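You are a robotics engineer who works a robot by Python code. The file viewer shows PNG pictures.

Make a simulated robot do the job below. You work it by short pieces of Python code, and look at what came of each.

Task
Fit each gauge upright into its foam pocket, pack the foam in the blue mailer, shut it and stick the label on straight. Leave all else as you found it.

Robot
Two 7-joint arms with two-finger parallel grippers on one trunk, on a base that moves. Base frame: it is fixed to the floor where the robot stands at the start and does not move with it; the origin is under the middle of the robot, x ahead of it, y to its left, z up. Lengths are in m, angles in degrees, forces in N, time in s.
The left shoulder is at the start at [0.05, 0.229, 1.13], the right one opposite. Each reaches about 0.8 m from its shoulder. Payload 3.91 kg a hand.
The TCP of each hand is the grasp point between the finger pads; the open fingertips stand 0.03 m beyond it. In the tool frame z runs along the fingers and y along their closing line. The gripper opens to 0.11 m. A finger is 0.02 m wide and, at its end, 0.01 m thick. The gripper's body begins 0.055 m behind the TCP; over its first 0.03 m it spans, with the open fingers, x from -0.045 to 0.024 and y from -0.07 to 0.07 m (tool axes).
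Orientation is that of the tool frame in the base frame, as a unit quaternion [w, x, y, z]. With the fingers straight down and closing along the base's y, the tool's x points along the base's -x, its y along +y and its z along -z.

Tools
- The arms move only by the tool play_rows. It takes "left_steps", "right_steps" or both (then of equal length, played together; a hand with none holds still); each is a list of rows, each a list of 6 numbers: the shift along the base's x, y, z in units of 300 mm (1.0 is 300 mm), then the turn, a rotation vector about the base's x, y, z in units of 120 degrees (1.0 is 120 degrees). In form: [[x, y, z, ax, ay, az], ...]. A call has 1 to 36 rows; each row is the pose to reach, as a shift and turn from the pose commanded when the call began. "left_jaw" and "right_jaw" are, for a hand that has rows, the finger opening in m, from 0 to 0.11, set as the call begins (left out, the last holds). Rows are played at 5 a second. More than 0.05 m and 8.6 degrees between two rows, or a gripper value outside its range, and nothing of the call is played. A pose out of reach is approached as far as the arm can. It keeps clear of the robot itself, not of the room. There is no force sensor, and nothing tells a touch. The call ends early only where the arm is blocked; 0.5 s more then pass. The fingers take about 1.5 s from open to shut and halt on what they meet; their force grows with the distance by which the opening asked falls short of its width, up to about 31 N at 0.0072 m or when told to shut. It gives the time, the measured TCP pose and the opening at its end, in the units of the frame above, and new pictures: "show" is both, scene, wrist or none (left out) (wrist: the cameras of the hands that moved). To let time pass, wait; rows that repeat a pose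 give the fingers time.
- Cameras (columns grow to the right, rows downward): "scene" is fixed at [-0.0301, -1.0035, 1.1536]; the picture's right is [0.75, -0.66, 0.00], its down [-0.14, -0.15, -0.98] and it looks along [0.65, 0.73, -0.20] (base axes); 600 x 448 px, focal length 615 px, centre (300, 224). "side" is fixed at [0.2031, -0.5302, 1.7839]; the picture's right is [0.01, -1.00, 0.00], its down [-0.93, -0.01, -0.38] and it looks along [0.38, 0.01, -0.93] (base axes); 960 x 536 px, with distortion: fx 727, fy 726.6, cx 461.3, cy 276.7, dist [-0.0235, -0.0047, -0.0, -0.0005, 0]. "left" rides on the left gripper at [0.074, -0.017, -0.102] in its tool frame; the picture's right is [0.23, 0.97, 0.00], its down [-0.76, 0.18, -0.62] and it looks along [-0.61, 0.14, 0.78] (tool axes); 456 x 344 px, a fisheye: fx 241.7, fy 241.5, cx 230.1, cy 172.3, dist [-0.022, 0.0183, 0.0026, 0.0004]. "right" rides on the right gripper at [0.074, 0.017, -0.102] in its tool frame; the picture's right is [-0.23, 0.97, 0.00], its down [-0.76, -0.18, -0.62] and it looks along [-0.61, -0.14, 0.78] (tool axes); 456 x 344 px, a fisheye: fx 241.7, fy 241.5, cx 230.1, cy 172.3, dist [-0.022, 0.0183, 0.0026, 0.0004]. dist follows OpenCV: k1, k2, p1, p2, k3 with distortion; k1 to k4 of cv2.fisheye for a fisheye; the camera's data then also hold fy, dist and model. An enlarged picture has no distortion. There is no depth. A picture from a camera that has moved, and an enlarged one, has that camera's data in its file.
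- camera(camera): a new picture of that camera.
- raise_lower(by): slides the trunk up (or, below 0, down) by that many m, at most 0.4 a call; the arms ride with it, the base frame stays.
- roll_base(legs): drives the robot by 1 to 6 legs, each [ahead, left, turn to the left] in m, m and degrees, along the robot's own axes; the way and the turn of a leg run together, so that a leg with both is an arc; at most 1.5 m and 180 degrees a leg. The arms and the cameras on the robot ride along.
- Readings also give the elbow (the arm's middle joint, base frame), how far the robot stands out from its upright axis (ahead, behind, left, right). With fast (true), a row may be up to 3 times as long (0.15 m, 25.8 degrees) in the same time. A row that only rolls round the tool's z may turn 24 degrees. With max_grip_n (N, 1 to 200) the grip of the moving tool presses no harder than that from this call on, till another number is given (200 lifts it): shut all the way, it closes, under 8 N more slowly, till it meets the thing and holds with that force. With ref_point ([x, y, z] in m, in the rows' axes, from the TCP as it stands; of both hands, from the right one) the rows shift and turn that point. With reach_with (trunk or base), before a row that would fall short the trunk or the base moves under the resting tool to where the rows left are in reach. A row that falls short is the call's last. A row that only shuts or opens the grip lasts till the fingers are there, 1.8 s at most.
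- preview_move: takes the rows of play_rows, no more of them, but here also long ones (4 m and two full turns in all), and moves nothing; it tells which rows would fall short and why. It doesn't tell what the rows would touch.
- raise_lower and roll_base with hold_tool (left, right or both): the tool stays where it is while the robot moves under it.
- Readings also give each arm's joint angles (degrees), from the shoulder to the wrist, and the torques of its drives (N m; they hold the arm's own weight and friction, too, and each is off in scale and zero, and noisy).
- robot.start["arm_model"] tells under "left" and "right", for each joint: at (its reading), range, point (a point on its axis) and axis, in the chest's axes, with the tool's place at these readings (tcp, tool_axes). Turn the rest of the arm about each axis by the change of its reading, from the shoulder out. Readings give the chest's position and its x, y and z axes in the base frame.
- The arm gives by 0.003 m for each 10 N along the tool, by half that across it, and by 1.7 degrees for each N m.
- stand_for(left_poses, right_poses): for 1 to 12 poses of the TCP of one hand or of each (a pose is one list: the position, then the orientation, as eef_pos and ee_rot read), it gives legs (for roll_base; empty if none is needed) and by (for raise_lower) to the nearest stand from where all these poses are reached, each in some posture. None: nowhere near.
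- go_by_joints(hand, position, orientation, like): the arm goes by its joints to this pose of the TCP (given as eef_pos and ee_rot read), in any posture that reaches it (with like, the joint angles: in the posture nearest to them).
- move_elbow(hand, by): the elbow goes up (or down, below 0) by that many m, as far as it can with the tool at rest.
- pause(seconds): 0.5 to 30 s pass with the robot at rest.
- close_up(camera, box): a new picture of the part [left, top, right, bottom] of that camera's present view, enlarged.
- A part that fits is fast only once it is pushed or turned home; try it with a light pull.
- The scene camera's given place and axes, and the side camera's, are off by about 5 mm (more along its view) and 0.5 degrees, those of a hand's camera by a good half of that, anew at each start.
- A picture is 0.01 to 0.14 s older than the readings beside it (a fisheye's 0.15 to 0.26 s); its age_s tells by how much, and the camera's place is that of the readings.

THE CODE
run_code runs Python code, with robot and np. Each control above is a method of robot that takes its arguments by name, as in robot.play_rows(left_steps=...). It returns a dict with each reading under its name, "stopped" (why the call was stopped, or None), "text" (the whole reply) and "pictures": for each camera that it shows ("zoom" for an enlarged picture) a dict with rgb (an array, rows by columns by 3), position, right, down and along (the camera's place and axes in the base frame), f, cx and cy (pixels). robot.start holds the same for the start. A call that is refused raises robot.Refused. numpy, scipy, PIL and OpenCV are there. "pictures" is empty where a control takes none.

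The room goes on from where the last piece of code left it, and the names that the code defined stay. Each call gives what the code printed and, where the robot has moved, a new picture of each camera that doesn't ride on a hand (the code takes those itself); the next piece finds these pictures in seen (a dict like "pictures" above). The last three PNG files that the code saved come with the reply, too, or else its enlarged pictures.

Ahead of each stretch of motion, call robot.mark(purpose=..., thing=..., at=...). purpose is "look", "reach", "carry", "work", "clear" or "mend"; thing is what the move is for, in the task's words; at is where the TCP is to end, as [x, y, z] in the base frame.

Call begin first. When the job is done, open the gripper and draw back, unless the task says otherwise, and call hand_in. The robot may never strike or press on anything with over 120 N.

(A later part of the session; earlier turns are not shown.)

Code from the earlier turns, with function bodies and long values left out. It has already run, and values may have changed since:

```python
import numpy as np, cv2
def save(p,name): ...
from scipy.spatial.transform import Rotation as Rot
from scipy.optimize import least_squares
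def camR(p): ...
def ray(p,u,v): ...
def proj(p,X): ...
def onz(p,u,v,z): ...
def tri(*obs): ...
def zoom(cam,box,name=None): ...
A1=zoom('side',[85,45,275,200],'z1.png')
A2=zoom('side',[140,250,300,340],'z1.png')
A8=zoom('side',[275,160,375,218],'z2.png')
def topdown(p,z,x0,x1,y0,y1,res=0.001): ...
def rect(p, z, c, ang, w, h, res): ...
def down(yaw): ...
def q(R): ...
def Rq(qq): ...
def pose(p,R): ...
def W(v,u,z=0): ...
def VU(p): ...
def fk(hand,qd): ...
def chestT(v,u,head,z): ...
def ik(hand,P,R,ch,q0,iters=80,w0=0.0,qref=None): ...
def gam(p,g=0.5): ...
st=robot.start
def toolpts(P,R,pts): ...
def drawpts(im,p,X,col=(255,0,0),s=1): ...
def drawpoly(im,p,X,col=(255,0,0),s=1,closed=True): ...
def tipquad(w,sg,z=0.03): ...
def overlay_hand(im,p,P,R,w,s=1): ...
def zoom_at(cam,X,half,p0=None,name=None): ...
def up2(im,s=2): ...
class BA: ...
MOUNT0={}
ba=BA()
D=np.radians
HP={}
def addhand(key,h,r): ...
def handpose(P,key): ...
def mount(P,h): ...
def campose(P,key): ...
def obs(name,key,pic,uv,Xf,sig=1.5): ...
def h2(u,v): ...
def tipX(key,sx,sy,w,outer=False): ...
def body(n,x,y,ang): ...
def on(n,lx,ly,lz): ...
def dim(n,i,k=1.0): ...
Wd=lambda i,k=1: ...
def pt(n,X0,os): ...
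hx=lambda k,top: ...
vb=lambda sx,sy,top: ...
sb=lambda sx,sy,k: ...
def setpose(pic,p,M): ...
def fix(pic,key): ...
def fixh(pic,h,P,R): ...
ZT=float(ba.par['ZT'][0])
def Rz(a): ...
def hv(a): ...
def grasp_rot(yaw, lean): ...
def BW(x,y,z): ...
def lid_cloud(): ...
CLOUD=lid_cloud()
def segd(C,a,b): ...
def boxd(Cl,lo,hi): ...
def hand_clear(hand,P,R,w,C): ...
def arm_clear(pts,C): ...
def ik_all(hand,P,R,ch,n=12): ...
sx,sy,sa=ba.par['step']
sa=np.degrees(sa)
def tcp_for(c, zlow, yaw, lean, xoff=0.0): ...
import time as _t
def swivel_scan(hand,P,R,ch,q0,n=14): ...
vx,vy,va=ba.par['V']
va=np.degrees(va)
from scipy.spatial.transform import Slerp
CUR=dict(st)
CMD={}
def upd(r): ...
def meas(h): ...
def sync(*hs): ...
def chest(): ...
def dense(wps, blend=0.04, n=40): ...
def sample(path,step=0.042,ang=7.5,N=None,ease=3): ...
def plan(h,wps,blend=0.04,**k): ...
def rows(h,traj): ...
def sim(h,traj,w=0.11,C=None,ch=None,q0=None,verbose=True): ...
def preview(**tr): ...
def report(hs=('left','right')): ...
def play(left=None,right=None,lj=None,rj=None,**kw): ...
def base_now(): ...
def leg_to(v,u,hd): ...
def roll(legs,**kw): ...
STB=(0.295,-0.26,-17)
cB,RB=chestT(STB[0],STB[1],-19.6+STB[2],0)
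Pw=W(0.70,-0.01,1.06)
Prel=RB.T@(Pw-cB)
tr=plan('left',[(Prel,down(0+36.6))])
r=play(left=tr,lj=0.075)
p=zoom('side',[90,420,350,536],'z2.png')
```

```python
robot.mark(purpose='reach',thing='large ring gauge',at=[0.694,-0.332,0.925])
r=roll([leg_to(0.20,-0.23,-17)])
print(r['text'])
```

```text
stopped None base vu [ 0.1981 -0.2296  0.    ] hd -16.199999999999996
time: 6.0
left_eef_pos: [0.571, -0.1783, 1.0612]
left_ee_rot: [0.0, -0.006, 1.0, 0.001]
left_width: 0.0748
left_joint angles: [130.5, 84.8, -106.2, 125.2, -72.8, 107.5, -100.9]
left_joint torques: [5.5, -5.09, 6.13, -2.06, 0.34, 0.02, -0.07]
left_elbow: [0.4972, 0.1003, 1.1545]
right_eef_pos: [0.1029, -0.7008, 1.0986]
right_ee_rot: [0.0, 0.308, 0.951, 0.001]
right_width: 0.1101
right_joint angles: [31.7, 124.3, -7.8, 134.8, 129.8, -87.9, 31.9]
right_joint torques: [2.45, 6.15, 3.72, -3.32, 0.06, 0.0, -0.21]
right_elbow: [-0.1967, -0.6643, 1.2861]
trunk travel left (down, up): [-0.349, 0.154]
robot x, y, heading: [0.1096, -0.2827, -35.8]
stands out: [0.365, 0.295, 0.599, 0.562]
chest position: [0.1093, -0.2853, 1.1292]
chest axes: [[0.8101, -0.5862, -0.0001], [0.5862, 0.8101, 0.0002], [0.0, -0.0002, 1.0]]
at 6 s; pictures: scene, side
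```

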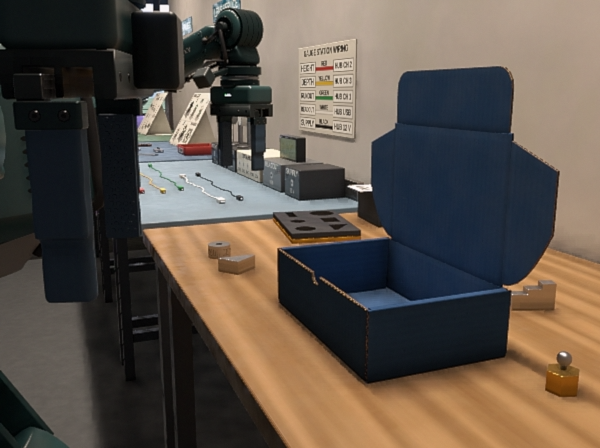

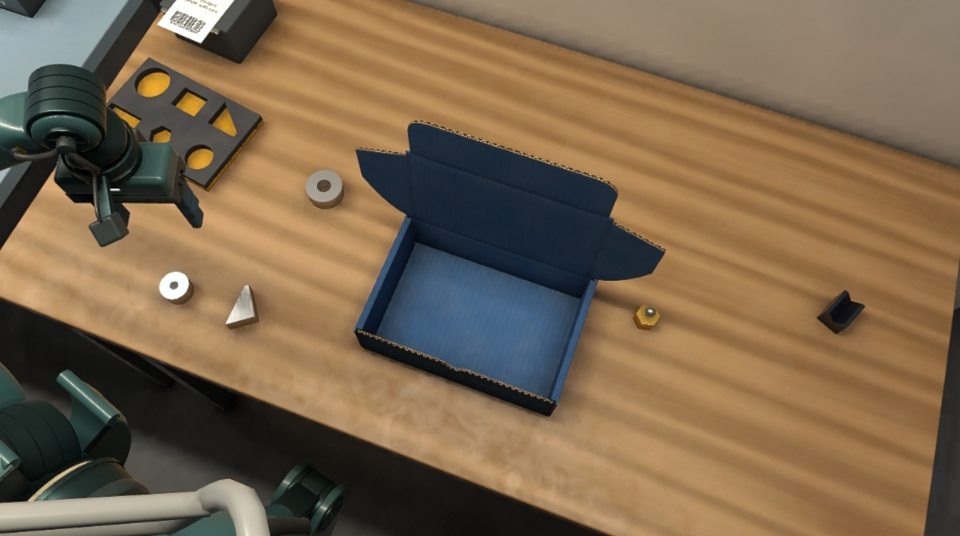

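```python
Sx=fix(seen['side'],'side')
for z in (0.7,0.8,0.88): print(z,VU(onz(Sx,66,372,z)),VU(onz(Sx,130,430,z)))
lg=leg_to(0.295,-0.26,-16.2); lg[2]=0.0; print(lg)
r=roll([lg]); report()
```

```text
0.7 [0.4199 0.2357 0.7   ] [0.3775 0.0979 0.7   ]
0.8 [0.4151 0.1741 0.8   ] [0.3767 0.0491 0.8   ]
0.88 [0.4113 0.1249 0.88  ] [0.376  0.0101 0.88  ]
[0.10156419556478177, -0.002197601544748771, 0.0]
stopped None base vu [ 0.2951 -0.2596  0.    ] hd -16.299999999999997
left pos [ 0.6516 -0.2382  1.0613] err mm [0. 0. 0.] rot err [0. 0. 0.] w 0.0748 
   q [130.5, 84.8, -106.2, 125.2, -72.8, 107.5, -100.9] elbow vu [0.528 0.228 1.156] 
   tau [5.55, -5.05, 5.91, -1.85, 0.32, 0.02, -0.07]
right pos [ 0.1831 -0.7634  1.0978] err mm [0. 0. 0.] rot err [0. 0. 0.] w 0.1101 
   q [31.7, 124.3, -7.8, 134.8, 129.8, -87.9, 31.9] elbow vu [ 0.135 -0.722  1.286] 
   tau [2.73, 5.9, 3.55, -3.37, 0.02, 0.02, -0.22]
t 7.4 chest [0.1888, -0.3449, 1.1293] base [0.1909, -0.3435, -35.9]
at 7 s; pictures: scene, side
```

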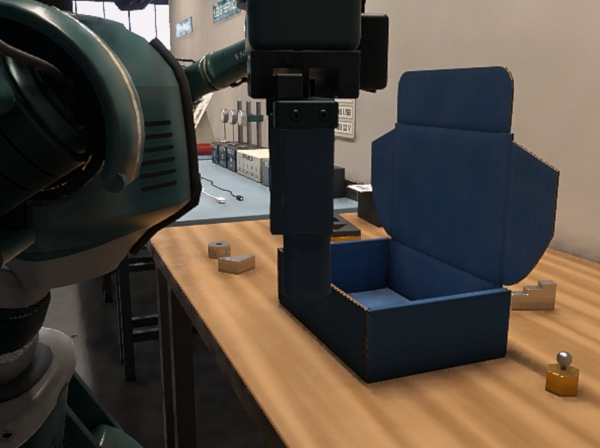

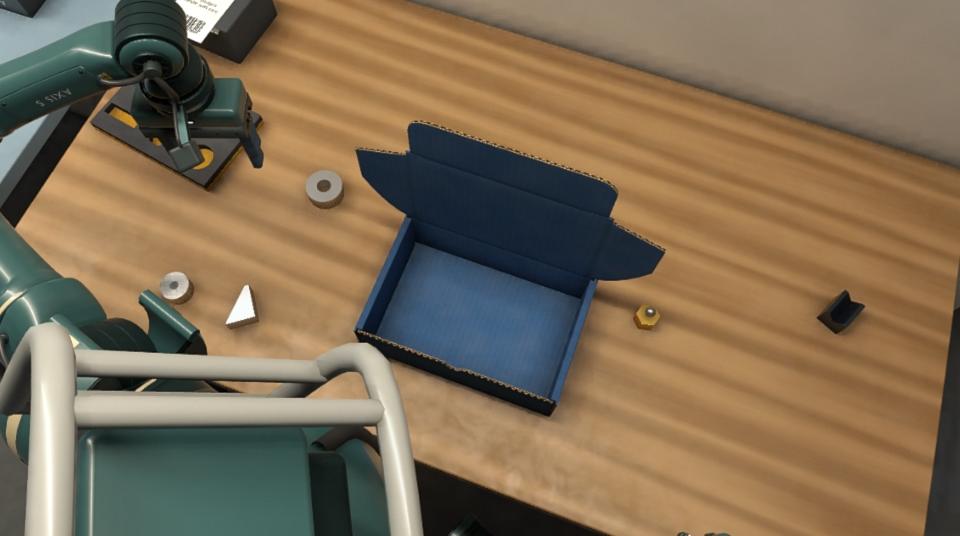

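```python
from scipy.ndimage import map_coordinates, gaussian_filter
def poly_edges(V,z,ds=0.0015,trim=0.0012):
    V=np.array(V,float); X=[];T=[]
    for i in range(len(V)):
        a,b=V[i],V[(i+1)%len(V)]; L=np.linalg.norm(b-a); t=(b-a)/L
        for s in np.linspace(trim,L-trim,max(2,int(L/ds))): X.append(np.r_[a+s*t,z]); T.append(np.r_[t,0])
    return np.array(X),np.array(T)
def circ_edges(c,r,z,ds=0.0015):
    a=np.linspace(0,2*np.pi,int(2*np.pi*r/ds),endpoint=False)
    return np.c_[c[0]+r*np.cos(a),c[1]+r*np.sin(a),np.full(len(a),z)],np.c_[-np.sin(a),np.cos(a),0*a]
def seg_edges(a,b,ds=0.0015,trim=0.001):
    a,b=np.array(a,float),np.array(b,float); L=np.linalg.norm(b-a); t=(b-a)/L; s=np.linspace(trim,L-trim,max(2,int(L/ds)))
    return a+s[:,None]*t,np.tile(t,(len(s),1))
def cat(es): return np.vstack([e[0] for e in es]),np.vstack([e[1] for e in es])
def rectV(c,a,b): return np.array(c)+np.array([[a,b],[-a,b],[-a,-b],[a,-b]])/2
def ngon(c,r,n,a0=0): a=D(a0)+np.arange(n)*2*np.pi/n; return np.array(c)+r*np.c_[np.cos(a),np.sin(a)]
def prism(V,z0,z1):
    V=np.array(V,float); c=V.mean(0); N=[];d=[]
    for i in range(len(V)):
        t=V[(i+1)%len(V)]-V[i]; n=np.array([t[1],-t[0]])/np.linalg.norm(t)
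        if n@(V[i]-c)<0: n=-n
        N.append(np.r_[n,0]); d.append(n@V[i])
    return np.array(N+[[0,0,1],[0,0,-1]],float),np.array(d+[z1,-z0])
def boxp(lo,hi): return prism([[lo[0],lo[1]],[hi[0],lo[1]],[hi[0],hi[1]],[lo[0],hi[1]]],lo[2],hi[2])
def placed(cv,P,R,grow=0.0): N=R.apply(cv[0]); return N,cv[1]+N@P+grow
def hidden(o,X,cvs):
    H=np.zeros(len(X),bool); d=X-o
    for N,dd in cvs:
        den=d@N.T; num=dd-N@o
        with np.errstate(divide='ignore',invalid='ignore'): t=num/den
        t0=np.where(den<0,t,-np.inf).max(1); t1=np.where(den>0,t,np.inf).min(1)
        H|=(np.maximum(t0,0)<np.minimum(t1,1))
    return H
def hand_occ(P,R,w,h='left',cam=False,g=0.0015):
    c=[]
    for s in (1,-1):
        for z0,z1,th,hw in ((0.0,0.03,0.010,0.01),(-0.055,0.004,0.0145,0.0115)):
            ys=sorted([s*w/2,s*(w/2+th)]); c.append(boxp([-hw,ys[0],z0],[hw,ys[1],z1]))
    c.append(boxp([-0.024,-0.05,-0.115],[0.024,0.05,-0.055])); c.append(boxp([-0.045,-0.028,-0.105],[0.0,0.028,-0.06]))
    if cam:
        cy=-0.017 if h=='left' else 0.017
        c.append(prism(ngon((0,0),0.05,12),-0.24,-0.115)); c.append(boxp([0.03,cy-0.018,-0.15],[0.105,cy+0.018,-0.09]))
    return [placed(k,P,R,g) for k in c]
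PK=dict(ringL=(0.0335,0.070),V=(0.0335,0.0),step=(-0.0335,0.070),hex=(-0.0335,0.0),ringS=(-0.0335,-0.070),wedge=(0.0188,-0.0461))
HF=0.019
def pocket_edges(n,c=None,g=0.0):
    c=np.array(PK[n] if c is None else c)
    if n=='ringL': return circ_edges(c,0.0261+g,HF)
    if n=='ringS': return circ_edges(c,0.0201+g,HF)
    if n=='V': return poly_edges(rectV(c,0.0338+2*g,0.0438+2*g),HF)
    if n=='step': return poly_edges(rectV(c,0.0176+2*g,0.0577+2*g),HF)
    if n=='hex': return poly_edges(ngon(c,0.0169+g*1.155,6,30),HF)
    if n=='wedge': return poly_edges(c+np.array([[-0.0011-g,0.0011+g],[-0.0011-g,-0.0467-g],[0.0063+.5*g,-0.0467-g],[0.0403+2*g,0.0011+g]]),HF)
FD=[0.1334,0.2094]
def foam_edges(skip=()): return cat([poly_edges(rectV((0,0),*FD),HF,0.003)]+[pocket_edges(n) for n in PK if n not in skip])
def gauge_model(n):
    if n in('ringL','ringS'):
        r,ri,h=GD[n]; return cat([circ_edges((0,0),r,h),circ_edges((0,0),ri,h),circ_edges((0,0),r,0)]),[prism(ngon((0,0),r,48),0,h)]
    if n=='V':
        L,w,h=GD[n]; g=w/2-0.0045; hv_=h-0.0125
        prof=[(-w/2,0),(-w/2,h),(-g,h),(0,hv_),(g,h),(w/2,h),(w/2,0)]; es=[]
        for i,(y,z) in enumerate(prof):
            if i in (0,1,5,6): es.append(seg_edges([-L/2,y,z],[L/2,y,z]))
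            y2,z2=prof[(i+1)%7]
            if i in (0,1,4,5,6):
                for x in (-L/2,L/2): es.append(seg_edges([x,y,z],[x,y2,z2]))
        return cat(es),[boxp([-L/2,-w/2,0],[L/2,w/2,hv_]),boxp([-L/2,-w/2,0],[L/2,-g,h]),boxp([-L/2,g,0],[L/2,w/2,h])]
    if n=='step':
        L,w,hs,xs=GD[n]; prof=[(-L/2,0),(-L/2,hs[0]),(xs[0],hs[0]),(xs[0],hs[1]),(xs[1],hs[1]),(xs[1],hs[2]),(L/2,hs[2]),(L/2,0)]; es=[]
        for i,(x,z) in enumerate(prof):
            es.append(seg_edges([x,-w/2,z],[x,w/2,z])); x2,z2=prof[(i+1)%8]
            for y in (-w/2,w/2): es.append(seg_edges([x,y,z],[x2,y,z2]))
        return cat(es),[boxp([-L/2,-w/2,0],[L/2,w/2,hs[0]]),boxp([xs[0],-w/2,0],[L/2,w/2,hs[1]]),boxp([xs[1],-w/2,0],[L/2,w/2,hs[2]])]
    if n=='hex': R_,h=GD[n]; V=ngon((0,0),R_,6)
    if n=='wedge': a,b,h,t=GD[n]; V=np.array([[0,0],[a,0],[a,t],[0,b]])
    cv=[prism(V,0,h)]+([prism(ngon((0,0),0.0075,12),h,0.039)] if n=='hex' else [])
    return cat([poly_edges(V,h),poly_edges(V,0)]+[seg_edges([*v,0],[*v,h]) for v in V]),cv
GD=dict(ringL=(0.0249,0.010,0.023),ringS=(0.019,0.006,0.0216),V=(0.0415,0.0316,0.0292),step=(0.0553,0.0152,(0.0214,0.0285,0.0356),(-0.0090,0.0098)),hex=(0.0156,0.0203),wedge=(0.0454,0.0382,0.0214,0.0057))
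def find_edges(pic,X,T,rad,occ=(),thr=3.0,blur=1.0):
    H,Wd_=pic['rgb'].shape[:2]; uv=proj(pic,X); t=proj(pic,X+1e-4*T)-uv; t/=np.linalg.norm(t,axis=1)[:,None]+1e-12; n=np.c_[-t[:,1],t[:,0]]
    ok=(uv[:,0]>rad+3)&(uv[:,0]<Wd_-rad-3)&(uv[:,1]>rad+3)&(uv[:,1]<H-rad-3)&((X-pic['position'])@pic['along']>0.01)&~hidden(pic['position'],X,occ)
    idx=np.where(ok)[0]
    if len(idx)==0: return idx,np.zeros((0,2)),np.zeros((0,2))
    key='_g%.1f'%blur
    im=gaussian_filter(255*(pic['rgb'].astype(np.float32)/255)**0.75,(blur,blur,0))
    s=np.arange(-rad-1,rad+1.01,0.5); prof=0
    for k in (-2,0,2):
        Q=uv[idx,None,:]+s[None,:,None]*n[idx,None,:]+k*t[idx,None,:]
        prof=prof+np.stack([map_coordinates(im[...,c],[Q[...,1],Q[...,0]],order=1) for c in range(3)],-1)/3
    g=np.linalg.norm(prof[:,2:]-prof[:,:-2],axis=2); sc=s[1:-1]
    pk=(g[:,1:-1]>=g[:,2:])&(g[:,1:-1]>=g[:,:-2]); score=np.where(pk,np.sqrt(g[:,1:-1])*np.exp(-0.5*(sc[1:-1]/(0.9*rad))**2),0); j=score.argmax(1)+1; ii=np.arange(len(idx))
    a,b,c=g[ii,j-1],g[ii,j],g[ii,j+1]; off=sc[j]+0.5*np.clip(0.5*(a-c)/(a-2*b+c-1e-9),-1,1)
    good=(score.max(1)>0)&(b>thr)
    return idx[good],(uv[idx]+off[:,None]*n[idx])[good],n[idx][good]
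def show(pic,items,name,s=2,g=0.7):
    im=up2(gam(pic,g),s) if s!=1 else gam(pic,g)
    for X,occ,col in items:
        X=X[~hidden(pic['position'],X,occ)&((X-pic['position'])@pic['along']>0.01)]
        for u,v in proj(pic,X)*s+(s-1)/2:
            if abs(u)<5e3 and abs(v)<5e3: cv2.circle(im,(int(round(u*16)),int(round(v*16))),18,col,-1,cv2.LINE_AA,4)
    if name: save(im,name)
    return im
def hand_zoom(h,Xs,pad=1.15):
    p0=robot.camera(camera=h)['pictures'][h]; 
    if h in MOUNT0: pf=fixh(p0,h,*meas(h))
    else: pf=fix(p0,h)
    uv=proj(pf,Xs); c=(uv.max(0)+uv.min(0))/2; hw=(uv.max(0)-uv.min(0))/2*pad+3; H,Wd_=p0['rgb'].shape[:2]
    p=zoom(h,[max(0,c[0]-hw[0]),max(0,c[1]-hw[1]),min(Wd_,c[0]+hw[0]),min(H,c[1]+hw[1])])
    return fixh(p,h,*meas(h)) if h in MOUNT0 else fix(p,h)
def tablepose(x,y,a): return np.array([x,y,ZT]),Rot.from_euler('z',a)
FOAM=tablepose(*ba.par['foam'])
def wx(pose_,e): return pose_[0]+pose_[1].apply(e[0]),pose_[1].apply(e[1])
cL=onz(fix(A8,'side'),469.5,240,ZT+0.023); print(cL)
pL=robot.camera(camera='left')['pictures']['left']; pLf=fixh(pL,'left',*meas('left'))
occ=hand_occ(*meas('left'),CUR['left_width'])
eL,cvL=gauge_model('ringL'); RL=tablepose(cL[0],cL[1],0)
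show(pLf,[(wx(FOAM,foam_edges())[0],occ,(255,0,0)),(wx(RL,eL)[0],occ,(0,255,0))],'z1.png')
pz=hand_zoom('left',wx(RL,eL)[0],1.6); show(pz,[(wx(RL,eL)[0],[placed(cvL[0],*RL,-0.0002)],(0,255,0))],'z2.png')
show(fix(A8,'side'),[(wx(RL,eL)[0],[placed(cvL[0],*RL,-0.0002)],(0,255,0))],'z3.png',1)
```

```text
[ 0.6921 -0.3322  0.9033]
at 7 s; pictures: z1.png, z2.png, z3.png
```

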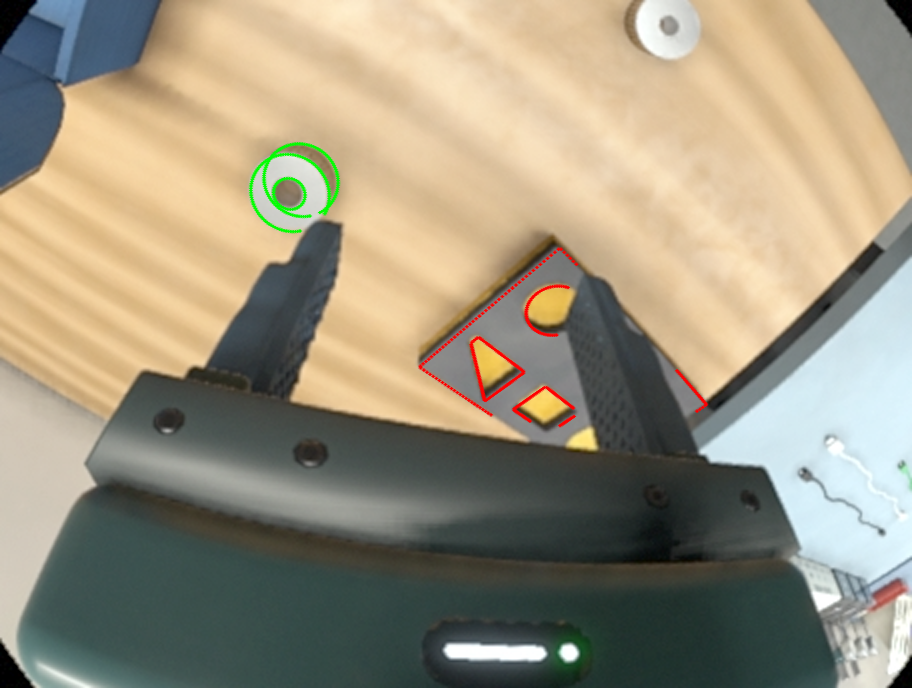

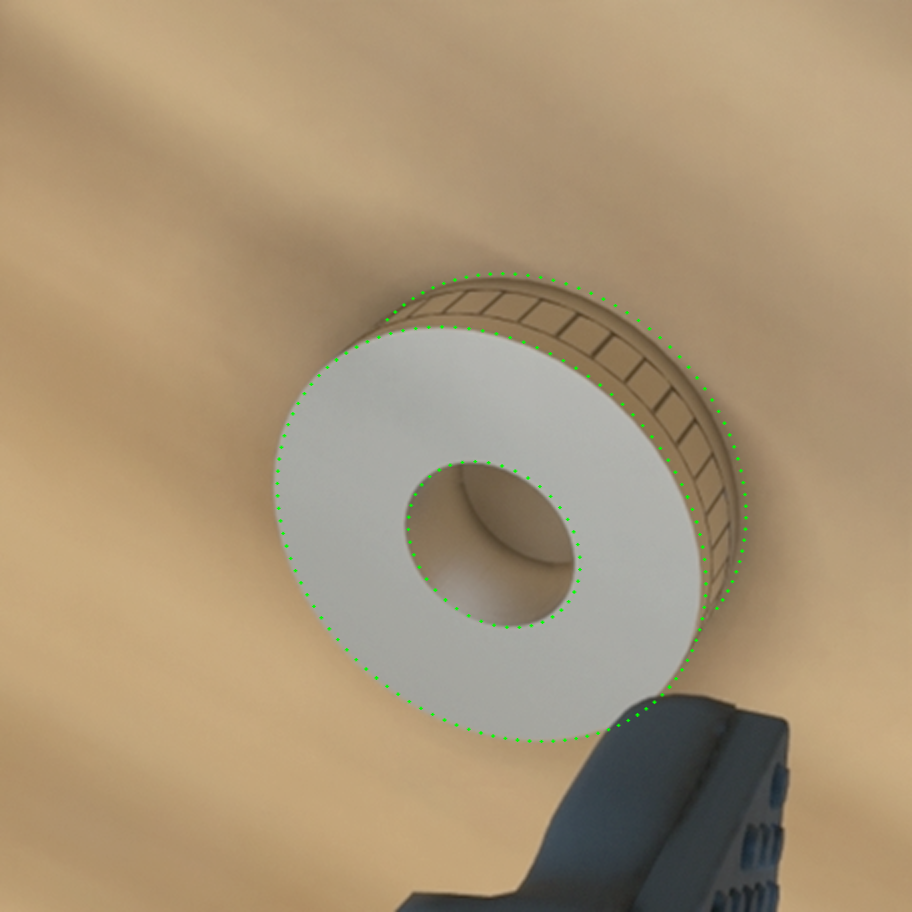

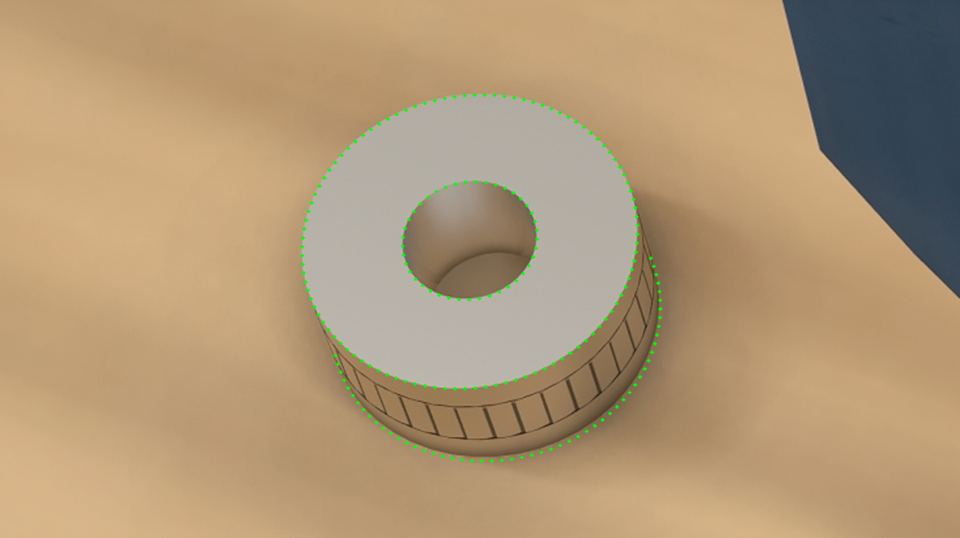

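```python
def edge_res(key,pic,idx,m,n,Xf,sig):
    def r(P):
        p,M=campose(P,key); c=(Xf(P)[0][idx]-p)@M
        return ((np.c_[pic['f']*c[:,0]/c[:,2]+pic['cx'],pic['f']*c[:,1]/c[:,2]+pic['cy']]-m)*n).sum(1)/sig
    return r
def add_edges(b,name,key,pic,Xf,rad,occ=(),sig=2.0,nmax=60):
    P=dict(b.par); P['_c']={}; pf=setpose(pic,*campose(P,key)); X,T=Xf(P)
    idx,m,n=find_edges(pf,X,T,rad,occ)
    if len(idx)>nmax: k=np.linspace(0,len(idx)-1,nmax).astype(int); idx,m,n=idx[k],m[k],n[k]
    b.res=[r for r in b.res if r[0]!=name]
    if len(idx): b.res.append((name,edge_res(key,pic,idx,m,n,Xf,sig)))
    return len(idx)
def tb(P,n,e):
    x,y,a=P[n][:3]; c,s=np.cos(a),np.sin(a); M=np.array([[c,-s,0],[s,c,0],[0,0,1]])
    return e[0]@M.T+[x,y,P['ZT'][0]],e[1]@M.T
addhand('L1','left',CUR)
L1a=pz; L1b=hand_zoom('left',wx(FOAM,cat([pocket_edges(n) for n in('ringS','wedge','V')]))[0],1.7)
L1c=hand_zoom('left',np.array([[0.5423,-0.1492,0.9019]])+np.array([[.03,.03,0],[-.03,-.03,0],[.03,-.03,0],[-.03,.03,0]]),1.1)
occ1=hand_occ(*meas('left'),CUR['left_width'])
ba.add('ringL',[0.6921,-0.3322,0],[1,1,1e-4]); ba.add('ringL_d',[0.0249,0.010,0.0215])
U=circ_edges((0,0),1,0,0.07)
def ringX(which):
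    def f(P):
        r,ri,h=P['ringL_d']; return tb(P,'ringL',(U[0]*(ri if which==1 else r)+[0,0,0 if which==2 else h],U[1]))
    return f
def ringSX(P): return U[0]*P['ringS_r'][0]+P['ringS'],U[1]
ba.add('ringS_r',[0.019])
for n in PK: ba.add('pk_'+n,[0,0,0],[0.001,0.001,0.0005])
PKE={n:(pocket_edges(n),pocket_edges(n,g=1e-5)) for n in PK}
def pkX(n):
    (X0,T0),(X1,_)=PKE[n]; G=(X1-X0)/1e-5 if X1.shape==X0.shape else 0*X0
    def f(P): d=P['pk_'+n]; return tb(P,'foam',(X0+G*d[2]+[d[0],d[1],P['foam_d'][2]-HF],T0))
    return f
OE=poly_edges(rectV((0,0),*FD),HF,0.004)
def outX(P): d=P['foam_d']; return tb(P,'foam',(OE[0]*[d[0]/FD[0],d[1]/FD[1],d[2]/HF],OE[1]))
for it,rad in enumerate((7,3)):
    cv=[placed(prism(ngon((0,0),0.0249,48),0,0.0215),*RL,-0.0003)]
    for w in (0,1,2):
        add_edges(ba,'rL%d@s'%w,'side',A8,ringX(w),rad,cv if w==2 else (),2.5); add_edges(ba,'rL%d@L1'%w,'L1',L1a,ringX(w),rad,occ1+(cv if w==2 else []),2.5)
    add_edges(ba,'rS@s','side',A2,ringSX,rad,(),2.5); add_edges(ba,'rS@L1','L1',L1c,ringSX,rad,(),2.5)
    for n in PK:
        add_edges(ba,'pk%s@s'%n,'side',A1,pkX(n),min(rad,4),(),1.5); add_edges(ba,'pk%s@L1'%n,'L1',L1b,pkX(n),min(rad,4),occ1,1.5)
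    add_edges(ba,'out@s','side',A1,outX,3,(),1.5,120); add_edges(ba,'out@L1','L1',L1b,outX,min(rad,4),occ1,1.5)
    t0=_t.time(); ba.solve(False); print(_t.time()-t0)
for n in ba.par: print(n,ba.par[n],ba.sd[n])
P=dict(ba.par)
allX=np.vstack([pkX(n)(P)[0] for n in PK]+[outX(P)[0]])
show(fix(L1b,'L1'),[(allX,occ1,(255,0,0))],'z1.png'); show(fix(A1,'side'),[(allX,[],(255,0,0))],'z2.png',1)
```

```text
4.742251873016357
2.393003463745117
side [-0.0021  0.      0.002   0.0003  0.001  -0.0039] [0.0014 0.0014 0.0018 0.0014 0.0015 0.0014]
scene [ 0.0044 -0.0034  0.0025 -0.0071 -0.0016  0.0015] [0.0015 0.0009 0.0021 0.0008 0.0015 0.0011]
m_left [ 0.0009 -0.0002 -0.0001  0.0025 -0.0015 -0.0007] [0.0004 0.0004 0.0007 0.0019 0.0023 0.0012]
m_right [-0.0021  0.0022  0.0029 -0.0015 -0.0045  0.0035] [0.0004 0.0003 0.0007 0.0021 0.002  0.0012]
h_L0 [-0.0002 -0.0004  0.0001  0.0004 -0.0002 -0.0002] [0.0006 0.0006 0.0006 0.0016 0.0015 0.0016]
h_R0 [ 0.     -0.0004 -0.0004 -0.0002 -0.0001 -0.0009] [0.0006 0.0006 0.0006 0.0015 0.0016 0.0015]
ZT [0.8801] [0.0009]
pad [0.001  0.03   0.0098] [0.0002 0.0005 0.0001]
foam [ 0.801  -0.1071 -0.5099] [0.001  0.0009 0.0016]
foam_d [0.1337 0.2092 0.019 ] [0.0003 0.0005 0.0003]
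wedge [ 0.5016 -0.261   0.3068] [0.0006 0.0006 0.0041]
wedge_d [0.0454 0.0382 0.0214 0.0057] [0.0002 0.0002 0.0002 0.0003]
ringS [ 0.542  -0.15    0.9018] [0.0006 0.0006 0.0009]
ball [ 0.5128 -0.7653  0.9116] [0.001  0.0013 0.0009]
lab1 [ 0.9238 -0.0801  0.9545] [0.0014 0.0011 0.0012]
lab2 [ 0.8911 -0.1488  0.9543] [0.0013 0.001  0.0011]
wingR [ 0.5197 -0.7405  1.0841] [0.0013 0.0014 0.0011]
wingL [ 0.6399 -0.4041  1.0835] [0.0013 0.0011 0.0014]
hex [ 0.5127 -0.7653  1.4458] [0.0009 0.0013 0.0041]
hex_d [0.0156 0.0203] [0.0001 0.0002]
V [ 0.5225 -1.0194 -0.7951] [0.0013 0.002  0.0035]
V_d [0.0416 0.0316 0.0292] [0.0003 0.0002 0.0003]
step [ 0.698  -0.6335 -0.7025] [0.0012 0.0013 0.0123]
step_d [0.0553 0.0152 0.0356] [0.0004 0.0003 0.0003]
h_L1 [ 0.      0.0008  0.0002 -0.0001  0.0005 -0.0009] [0.0006 0.0006 0.0006 0.0015 0.0015 0.0014]
ringL [ 0.6925 -0.3327 -0.    ] [0.0008 0.0007 0.0001]
ringL_d [0.0249 0.0099 0.022 ] [0.0001 0.     0.0002]
ringS_r [0.019] [0.0001]
pk_ringL [ 0.0001  0.0003 -0.    ] [0.0002 0.0002 0.0001]
pk_V [ 0.0002  0.0004 -0.    ] [0.0001 0.0002 0.0001]
pk_step [0.0001 0.0002 0.0001] [0.0002 0.0003 0.0001]
pk_hex [0.0001 0.0004 0.0001] [0.0002 0.0002 0.0001]
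pk_ringS [0.0001 0.0004 0.    ] [0.0001 0.0002 0.0001]
pk_wedge [ 0.      0.0004 -0.0001] [0.0001 0.0002 0.0001]
at 7 s; pictures: z1.png, z2.png
```

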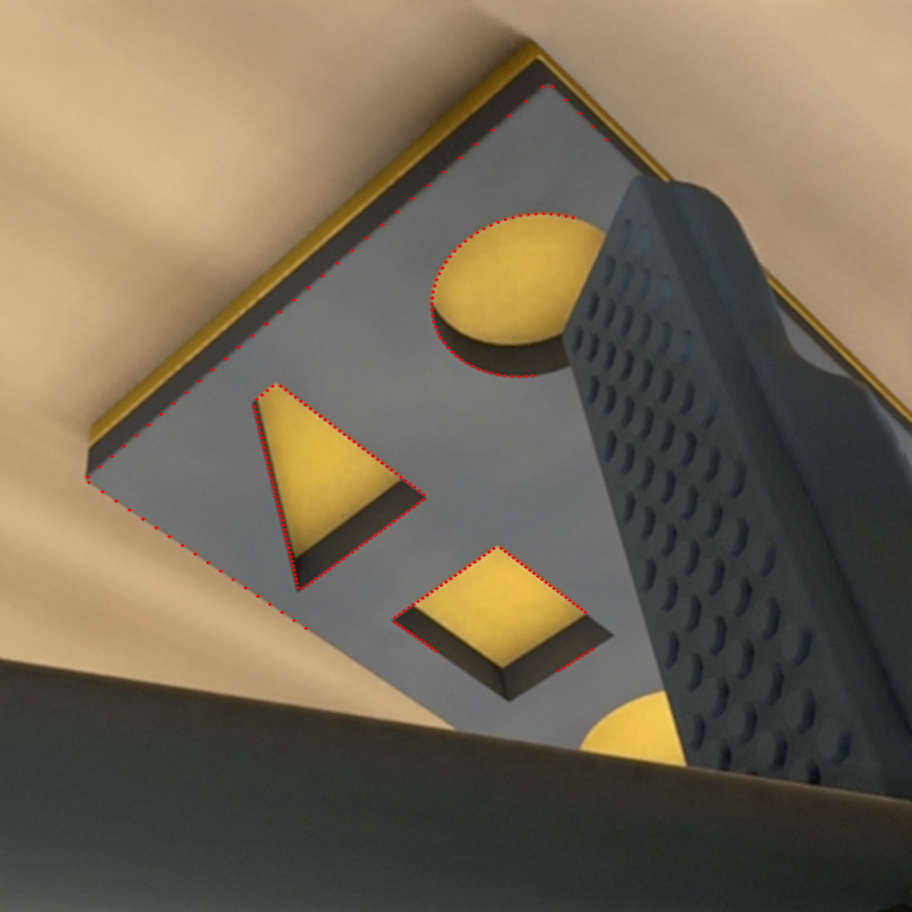

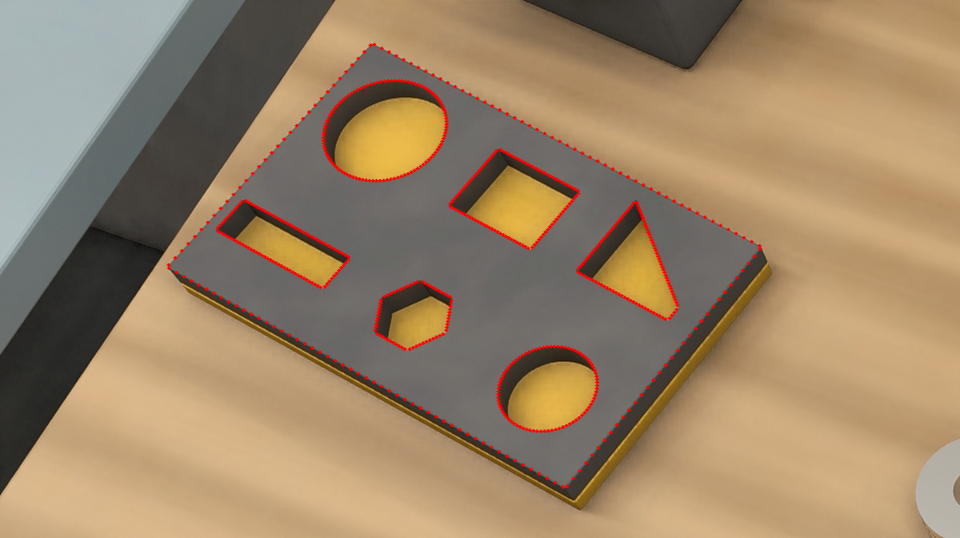

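```python
for n in PK: PK[n]=tuple(np.array(PK[n])+ba.par['pk_'+n][:2])
PK_APPLIED=True
FD0=list(FD)
GD['ringL']=(0.0249,0.0099,0.022); GD['ringS']=(0.019,0.006,0.0217); GD['V']=tuple(ba.par['V_d'])
ZT=float(ba.par['ZT'][0]); ZF=ZT+HF; FOAM=tablepose(*ba.par['foam'])
GP={n:tablepose(*ba.par[n]) for n in('ringL','wedge','hex','V','step')}; GP['ringS']=tablepose(*ba.par['ringS'][:2],0)
CMD['left']=handpose(ba.par,'L1')
Pg=GP['ringL'][0]+[0,0,0.0125+0.03]; Rg=down(0)
tr=plan('left',[(Pg+[0,0,0.06],Rg),(Pg,Rg)],blend=0.045,step=0.035); sim('left',tr,0.066); preview(left=tr)
robot.mark(purpose='reach',thing='large ring gauge',at=Pg.tolist())
r=play(left=tr,lj=0.066)
e,cv=gauge_model('ringL'); X=wx(GP['ringL'],e)[0]
L2a=hand_zoom('left',X,1.5); occ2=hand_occ(*meas('left'),CUR['left_width'])
show(L2a,[(X,occ2+[placed(cv[0],*GP['ringL'],-0.0003)],(0,255,0))],'z1.png')
S2a=hand_zoom('side',X,3.0); im=show(S2a,[(X,occ2+[placed(cv[0],*GP['ringL'],-0.0003)],(0,255,0))],None,1); overlay_hand(im,S2a,*meas('left'),CUR['left_width']); save(im,'z2.png')
```

```text
left 8 rows; ik err 0.0002 {'fing': (0.047, 4), 'body': (0.034, 7), 'neck': (0.047, 7), 'cam': (0.033, 5), 'upper': (0.243, 0), 'fore': (0.046, 7), 'wrist': (0.029, 7)} 
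  qmin [ 111.   66. -118.  115.  -86.   79. -101.] qmax [ 129.   83. -107.  125.  -73.  106.  -97.] end [ 111.   66. -118.  115.  -86.   79.  -97.] elbow [0.613 0.172 1.17 ]
preview: every row is in reach
left pos [ 0.6923 -0.3323  0.9227] err mm [-0.2  0.4  0.1] rot err [0.23 0.   0.34] w 0.066 
   q [110.4, 66.3, -117.0, 115.4, -86.2, 79.4, -97.1] elbow vu [0.616 0.172 1.168] 
   tau [9.57, -1.4, 7.13, -0.89, 0.36, 0.12, -0.1]
t 9.5 chest [0.1889, -0.3457, 1.1269] base [0.1913, -0.3439, -35.9]
at 9 s; pictures: scene, side, z1.png, z2.png
```

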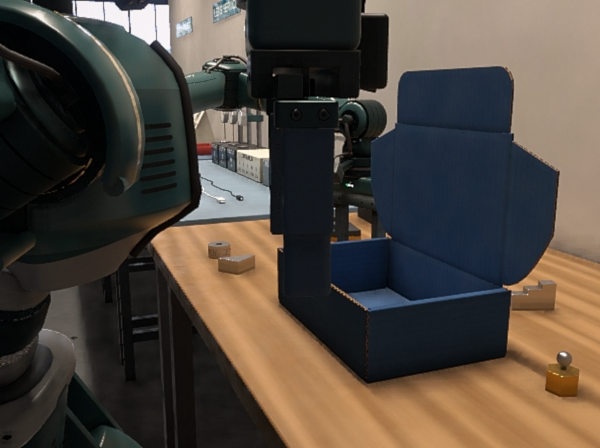

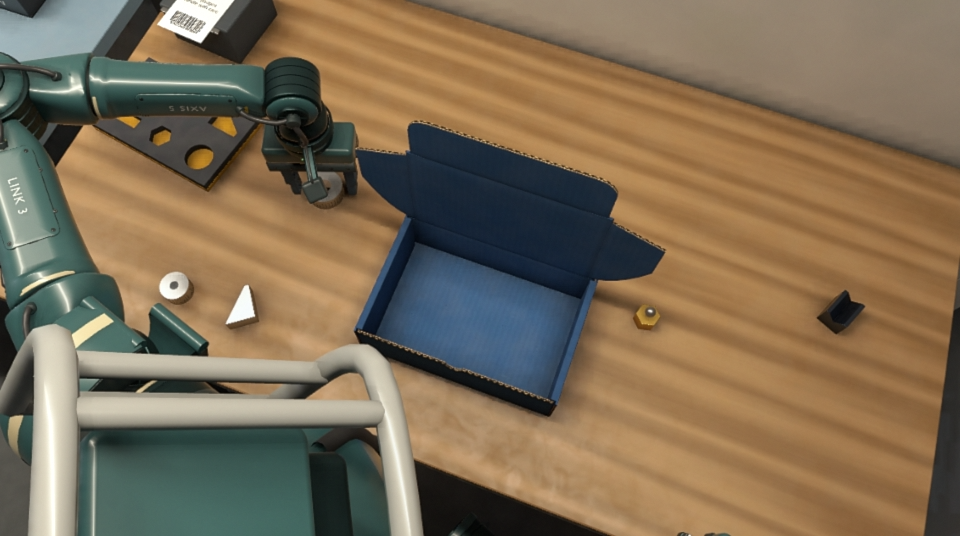

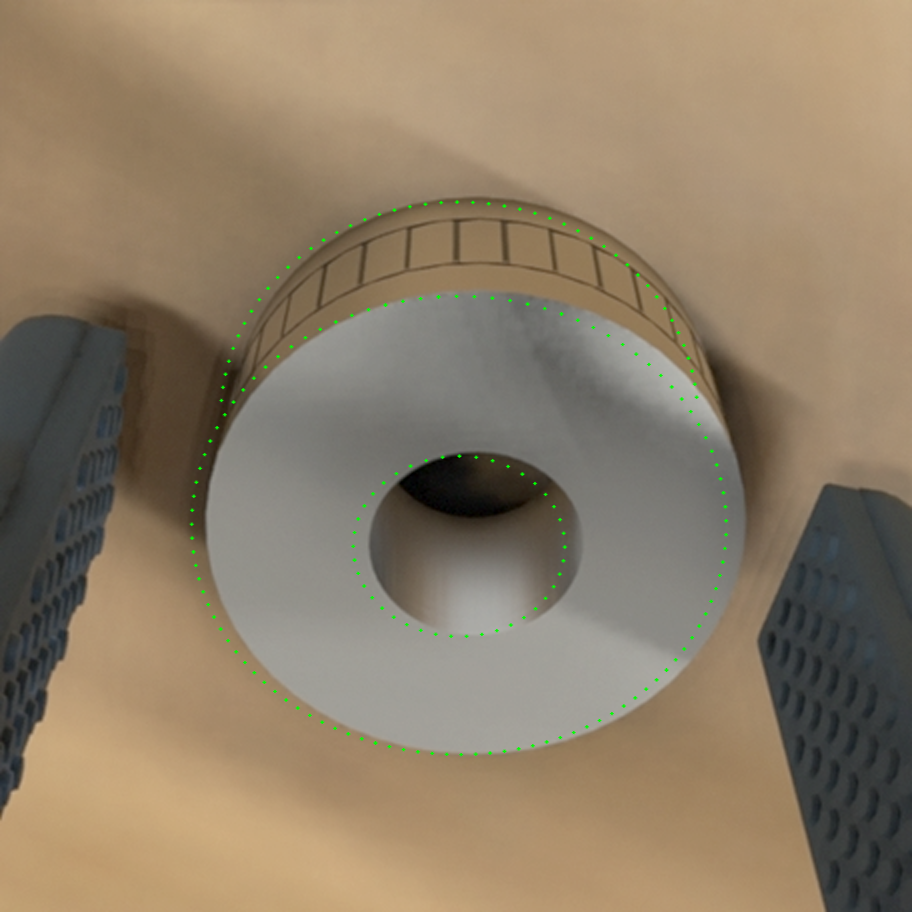

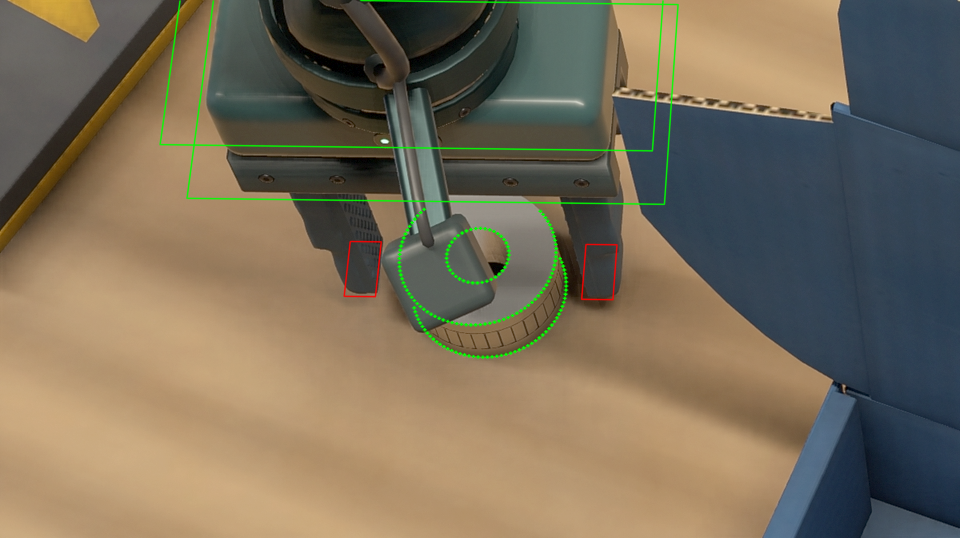

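```python
addhand('L2','left',CUR)
for rad in (12,3):
    cv=[placed(prism(ngon((0,0),0.0249,48),0,0.022),*GP['ringL'],-0.0003)]
    for w in (0,1,2):
        if w<2 or rad<5: add_edges(ba,'rL%d@L2'%w,'L2',L2a,ringX(w),rad,occ2+(cv if w==2 else []),2.5)
    ba.solve(False)
for n in ('side','m_left','ZT','h_L1','h_L2','ringL','ringL_d','foam'): print(n,ba.par[n],ba.sd[n])
hp=handpose(ba.par,'L2'); print('cmd',CMD['left'][0],'true',hp[0], 'ring in tool',hp[1].inv().apply(tablepose(*ba.par['ringL'])[0]-hp[0]))
def grip(h,w=0.0,n=1,**kw): return play(**{h:[CMD[h]]*n,('lj' if h=='left' else 'rj'):w},**kw)
r=grip('left',0.0)
L3a=hand_zoom('left',X,1.5); save(up2(gam(L3a,0.7)),'z1.png')
```

```text
side [-0.0024  0.0002  0.0031  0.0004  0.0005 -0.0043] [0.0014 0.0014 0.0017 0.0014 0.0015 0.0013]
m_left [ 0.0007 -0.0003  0.0001  0.0025 -0.001  -0.0008] [0.0004 0.0004 0.0007 0.0018 0.0021 0.0012]
ZT [0.8805] [0.0008]
h_L1 [-0.0004  0.0011  0.0004  0.0001  0.0006 -0.0007] [0.0005 0.0006 0.0005 0.0015 0.0015 0.0014]
h_L2 [ 0.0005 -0.0007 -0.0003 -0.0001  0.      0.    ] [0.0006 0.0006 0.0005 0.0017 0.0017 0.0017]
ringL [ 0.692  -0.3321 -0.    ] [0.0006 0.0006 0.0001]
ringL_d [0.0249 0.0099 0.0219] [0.0001 0.     0.0002]
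foam [ 0.8002 -0.1067 -0.5095] [0.0008 0.0007 0.0016]
cmd [ 0.6925 -0.3327  0.9226] true [ 0.6928 -0.333   0.9224] ring in tool [0.0008 0.0008 0.0422]
left pos [ 0.6924 -0.3323  0.9229] err mm [-0.1  0.4  0.3] rot err [0.23 0.   0.11] w 0.0499 
   q [110.3, 66.3, -116.9, 115.4, -86.2, 79.5, -97.4] elbow vu [0.616 0.172 1.168] 
   tau [9.29, -2.1, 6.59, -0.91, 0.21, 0.11, -0.04]
t 10.5 chest [0.1889, -0.3457, 1.1269] base [0.1913, -0.3439, -35.9]
at 11 s; pictures: scene, side, z1.png
```

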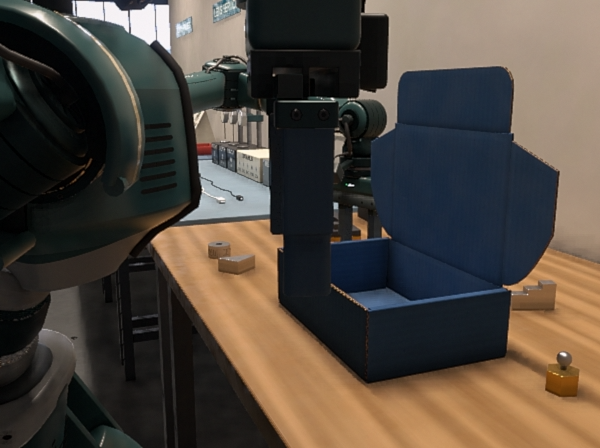

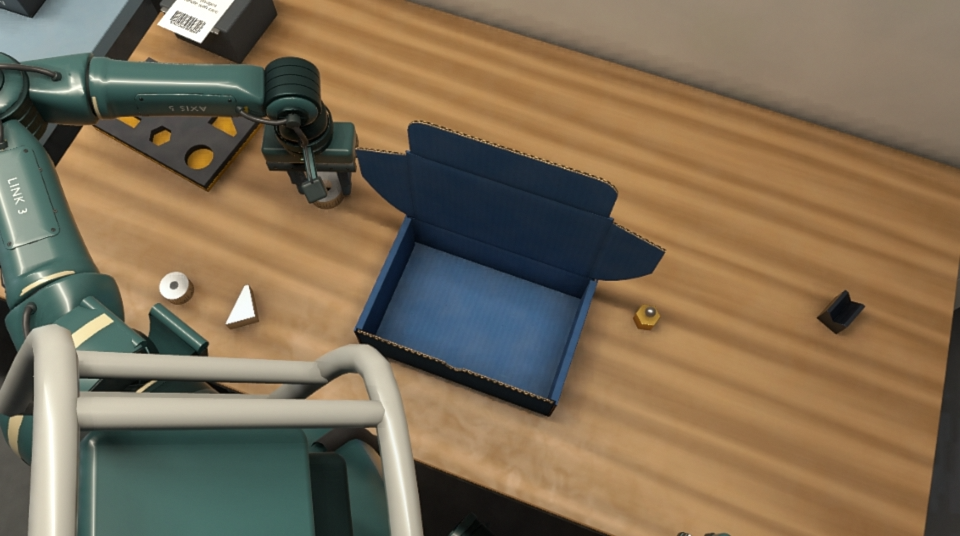

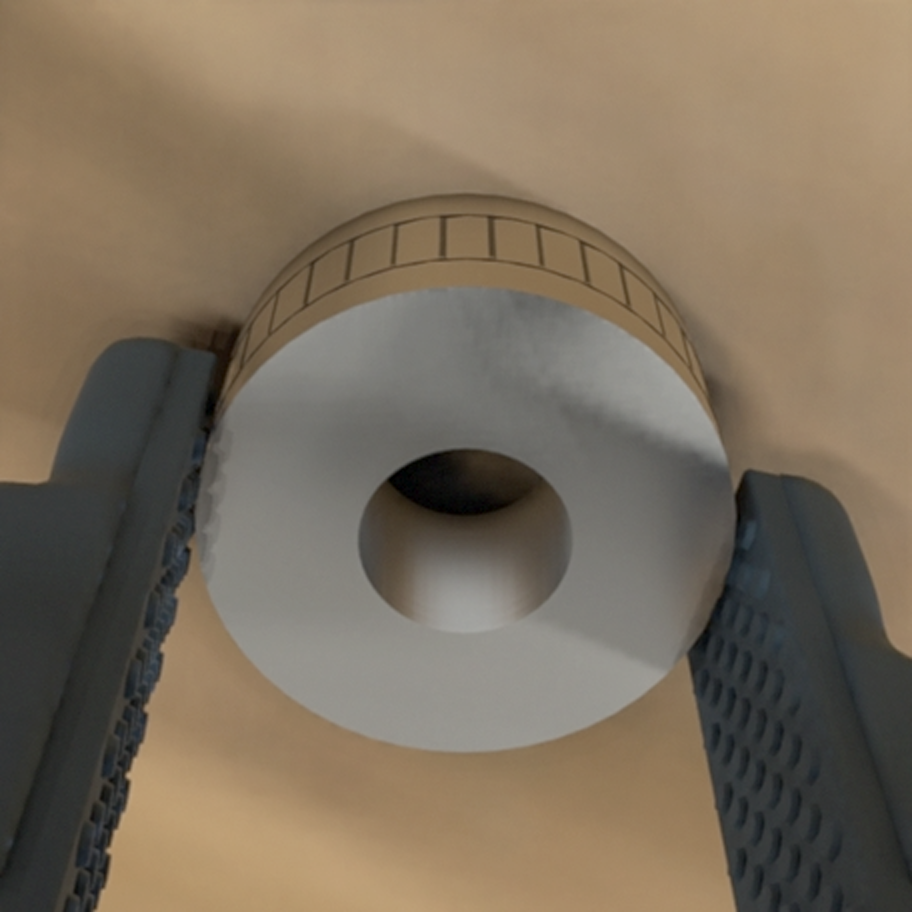

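```python
class Loc(BA):
    # local fit with frozen camera calibration
    def __init__(s):
        super().__init__(); s.fixed={k:ba.par[k] for k in('side','scene','m_left','m_right','ZT')}
    def P(s): P={**s.fixed,**s.par}; P['_c']={}; return P
    def solve(s):
        names=list(s.par); off=np.r_[0,np.cumsum([len(s.par[n]) for n in names])]
        un=lambda x:{n:x[off[i]:off[i+1]] for i,n in enumerate(names)}
        def f(x):
            P={**s.fixed,**un(x),'_c':{}}
            return np.concatenate([np.ravel(r(P)) for _,r in s.res]+[(P[n]-m)/g for n,(m,g) in s.prior.items()])
        sol=least_squares(f,np.concatenate([s.par[n] for n in names]),x_scale=1e-3,loss='soft_l1',f_scale=1.0)
        s.par=un(sol.x); s.sd=un(np.sqrt(np.diag(np.linalg.pinv(sol.jac.T@sol.jac))))
    def hand(s,h,key='cur'):
        key=key+h; HP[key]=(h,*meas(h)); s.add('h_'+key,np.zeros(6),[.001]*3+[D(.15)]*3); return key
    def edges(s,name,key,pic,Xf,rad,occ=(),sig=2.0,nmax=90):
        P=s.P(); pf=setpose(pic,*campose(P,key)); X,T=Xf(P); idx,m,n=find_edges(pf,X,T,rad,occ,blur=max(1.0,rad/8))
        if len(idx)>nmax: k=np.linspace(0,len(idx)-1,nmax).astype(int); idx,m,n=idx[k],m[k],n[k]
        s.res=[r for r in s.res if r[0]!=name]
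        if len(idx)>2: s.res.append((name,edge_res(key,pic,idx,m,n,Xf,sig)))
    def rms(s): P=s.P(); return {n:(len(r(P)),round(float(np.median(np.abs(r(P)))),2)) for n,r in s.res}
def compose(a,b): return a[0]+a[1].apply(b[0]),a[1]*b[1]
def inverse(a): return -a[1].inv().apply(a[0]),a[1].inv()
def delta(a,d): return a[0]+d[:3],Rot.from_rotvec(d[3:])*a[1]
INH={}; SEATED={}
def gauge_occ(n,pose_,grow): return [placed(c,*pose_,grow) for c in gauge_model(n)[1]]
def seated_occ(): return [c for n,l in SEATED.items() for c in gauge_occ(n,compose(FOAM,l),0.002)]
def pocket_pose(n,ang=0.0,dz=0.0): return compose(FOAM,(np.array([*PK[n],0.008+dz]),Rz(ang)))
def fit_held_on_table(h,n,name='z1.png'):
    # gauge gripped while still standing on the table
    global INH
    L=Loc(); key=L.hand(h); g0=GP[n]; e,_=gauge_model(n)
    L.add('g',np.zeros(6),[.002,.002,.0002,D(.2),D(.2),D(3) if 'ring' not in n else 1e-4])
    Xf=lambda P: wx(delta(g0,P['g']),e); pic=hand_zoom(h,Xf(L.P())[0],1.6)
    for rad in (16,8,4,2.5):
        P=L.P(); occ=hand_occ(*handpose(P,key),CUR[h+'_width'],g=0.0005)+gauge_occ(n,delta(g0,P['g']),-0.0003)
        L.edges('g',key,pic,Xf,rad,occ,1.5,150); L.solve()
    P=L.P(); hp=handpose(P,key); INH[h]=compose(inverse(hp),delta(g0,P['g']))
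    show(setpose(pic,*campose(P,key)),[(Xf(P)[0],occ,(0,255,0))],name)
    print(L.rms(),'g',P['g'],'hand',P['h_'+key],'in hand',INH[h][0]); return L,hp
L,hp=fit_held_on_table('left','ringL')
def hand_for(h,gpose): return compose(gpose,inverse(INH[h]))
yawR=60.0
g=(pocket_pose('ringL',0,0.011+0.006)[0],Rz(yawR)); Ph,Rh=hand_for('left',g)
P0,R0_=CMD['left']
tr=plan('left',[(P0+[0,0,0.055],R0_),(Ph+[0,0,0.035],Rh),(Ph,Rh)],blend=[0.04,0.03],step=0.04); sim('left',tr,0.05); preview(left=tr)
robot.mark(purpose='carry',thing='large ring gauge',at=(Ph-[0,0,0.017]).tolist())
r=play(left=tr)
```

```text
{'g': (150, 0.05)} g [-0.0009  0.0002  0.     -0.0002 -0.0008 -0.    ] hand [ 0.0002 -0.0001 -0.0004  0.0001  0.0004  0.    ] in hand [ 0.001  -0.0003  0.0423]
left 12 rows; ik err 0.0000 {'fing': (0.052, 1), 'body': (0.034, 0), 'neck': (0.047, 0), 'cam': (0.033, 0), 'upper': (0.241, 0), 'fore': (0.051, 0), 'wrist': (0.034, 0)} 
  qmin [ 112.   67. -118.   71.  -89.   81.  -98.] qmax [ 121.   86. -114.  116.  -81.   96.  -97.] end [ 117.   85. -118.   71.  -87.   90.  -98.] elbow [0.536 0.226 1.14 ]
preview: every row is in reach
left pos [ 0.8642 -0.0609  0.9482] err mm [-0.9  0.2  0.7] rot err [-0.08  0.    0.14] w 0.0499 
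   q [108.5, 85.4, -109.1, 72.3, -88.4, 90.1, -97.3] elbow vu [0.534 0.228 1.138] 
   tau [7.44, -3.76, 7.54, -0.4, 0.36, -0.05, -0.03]
t 13.5 chest [0.1895, -0.3455, 1.1306] base [0.1913, -0.3439, -35.9]
at 14 s; pictures: scene, side, z1.png
```

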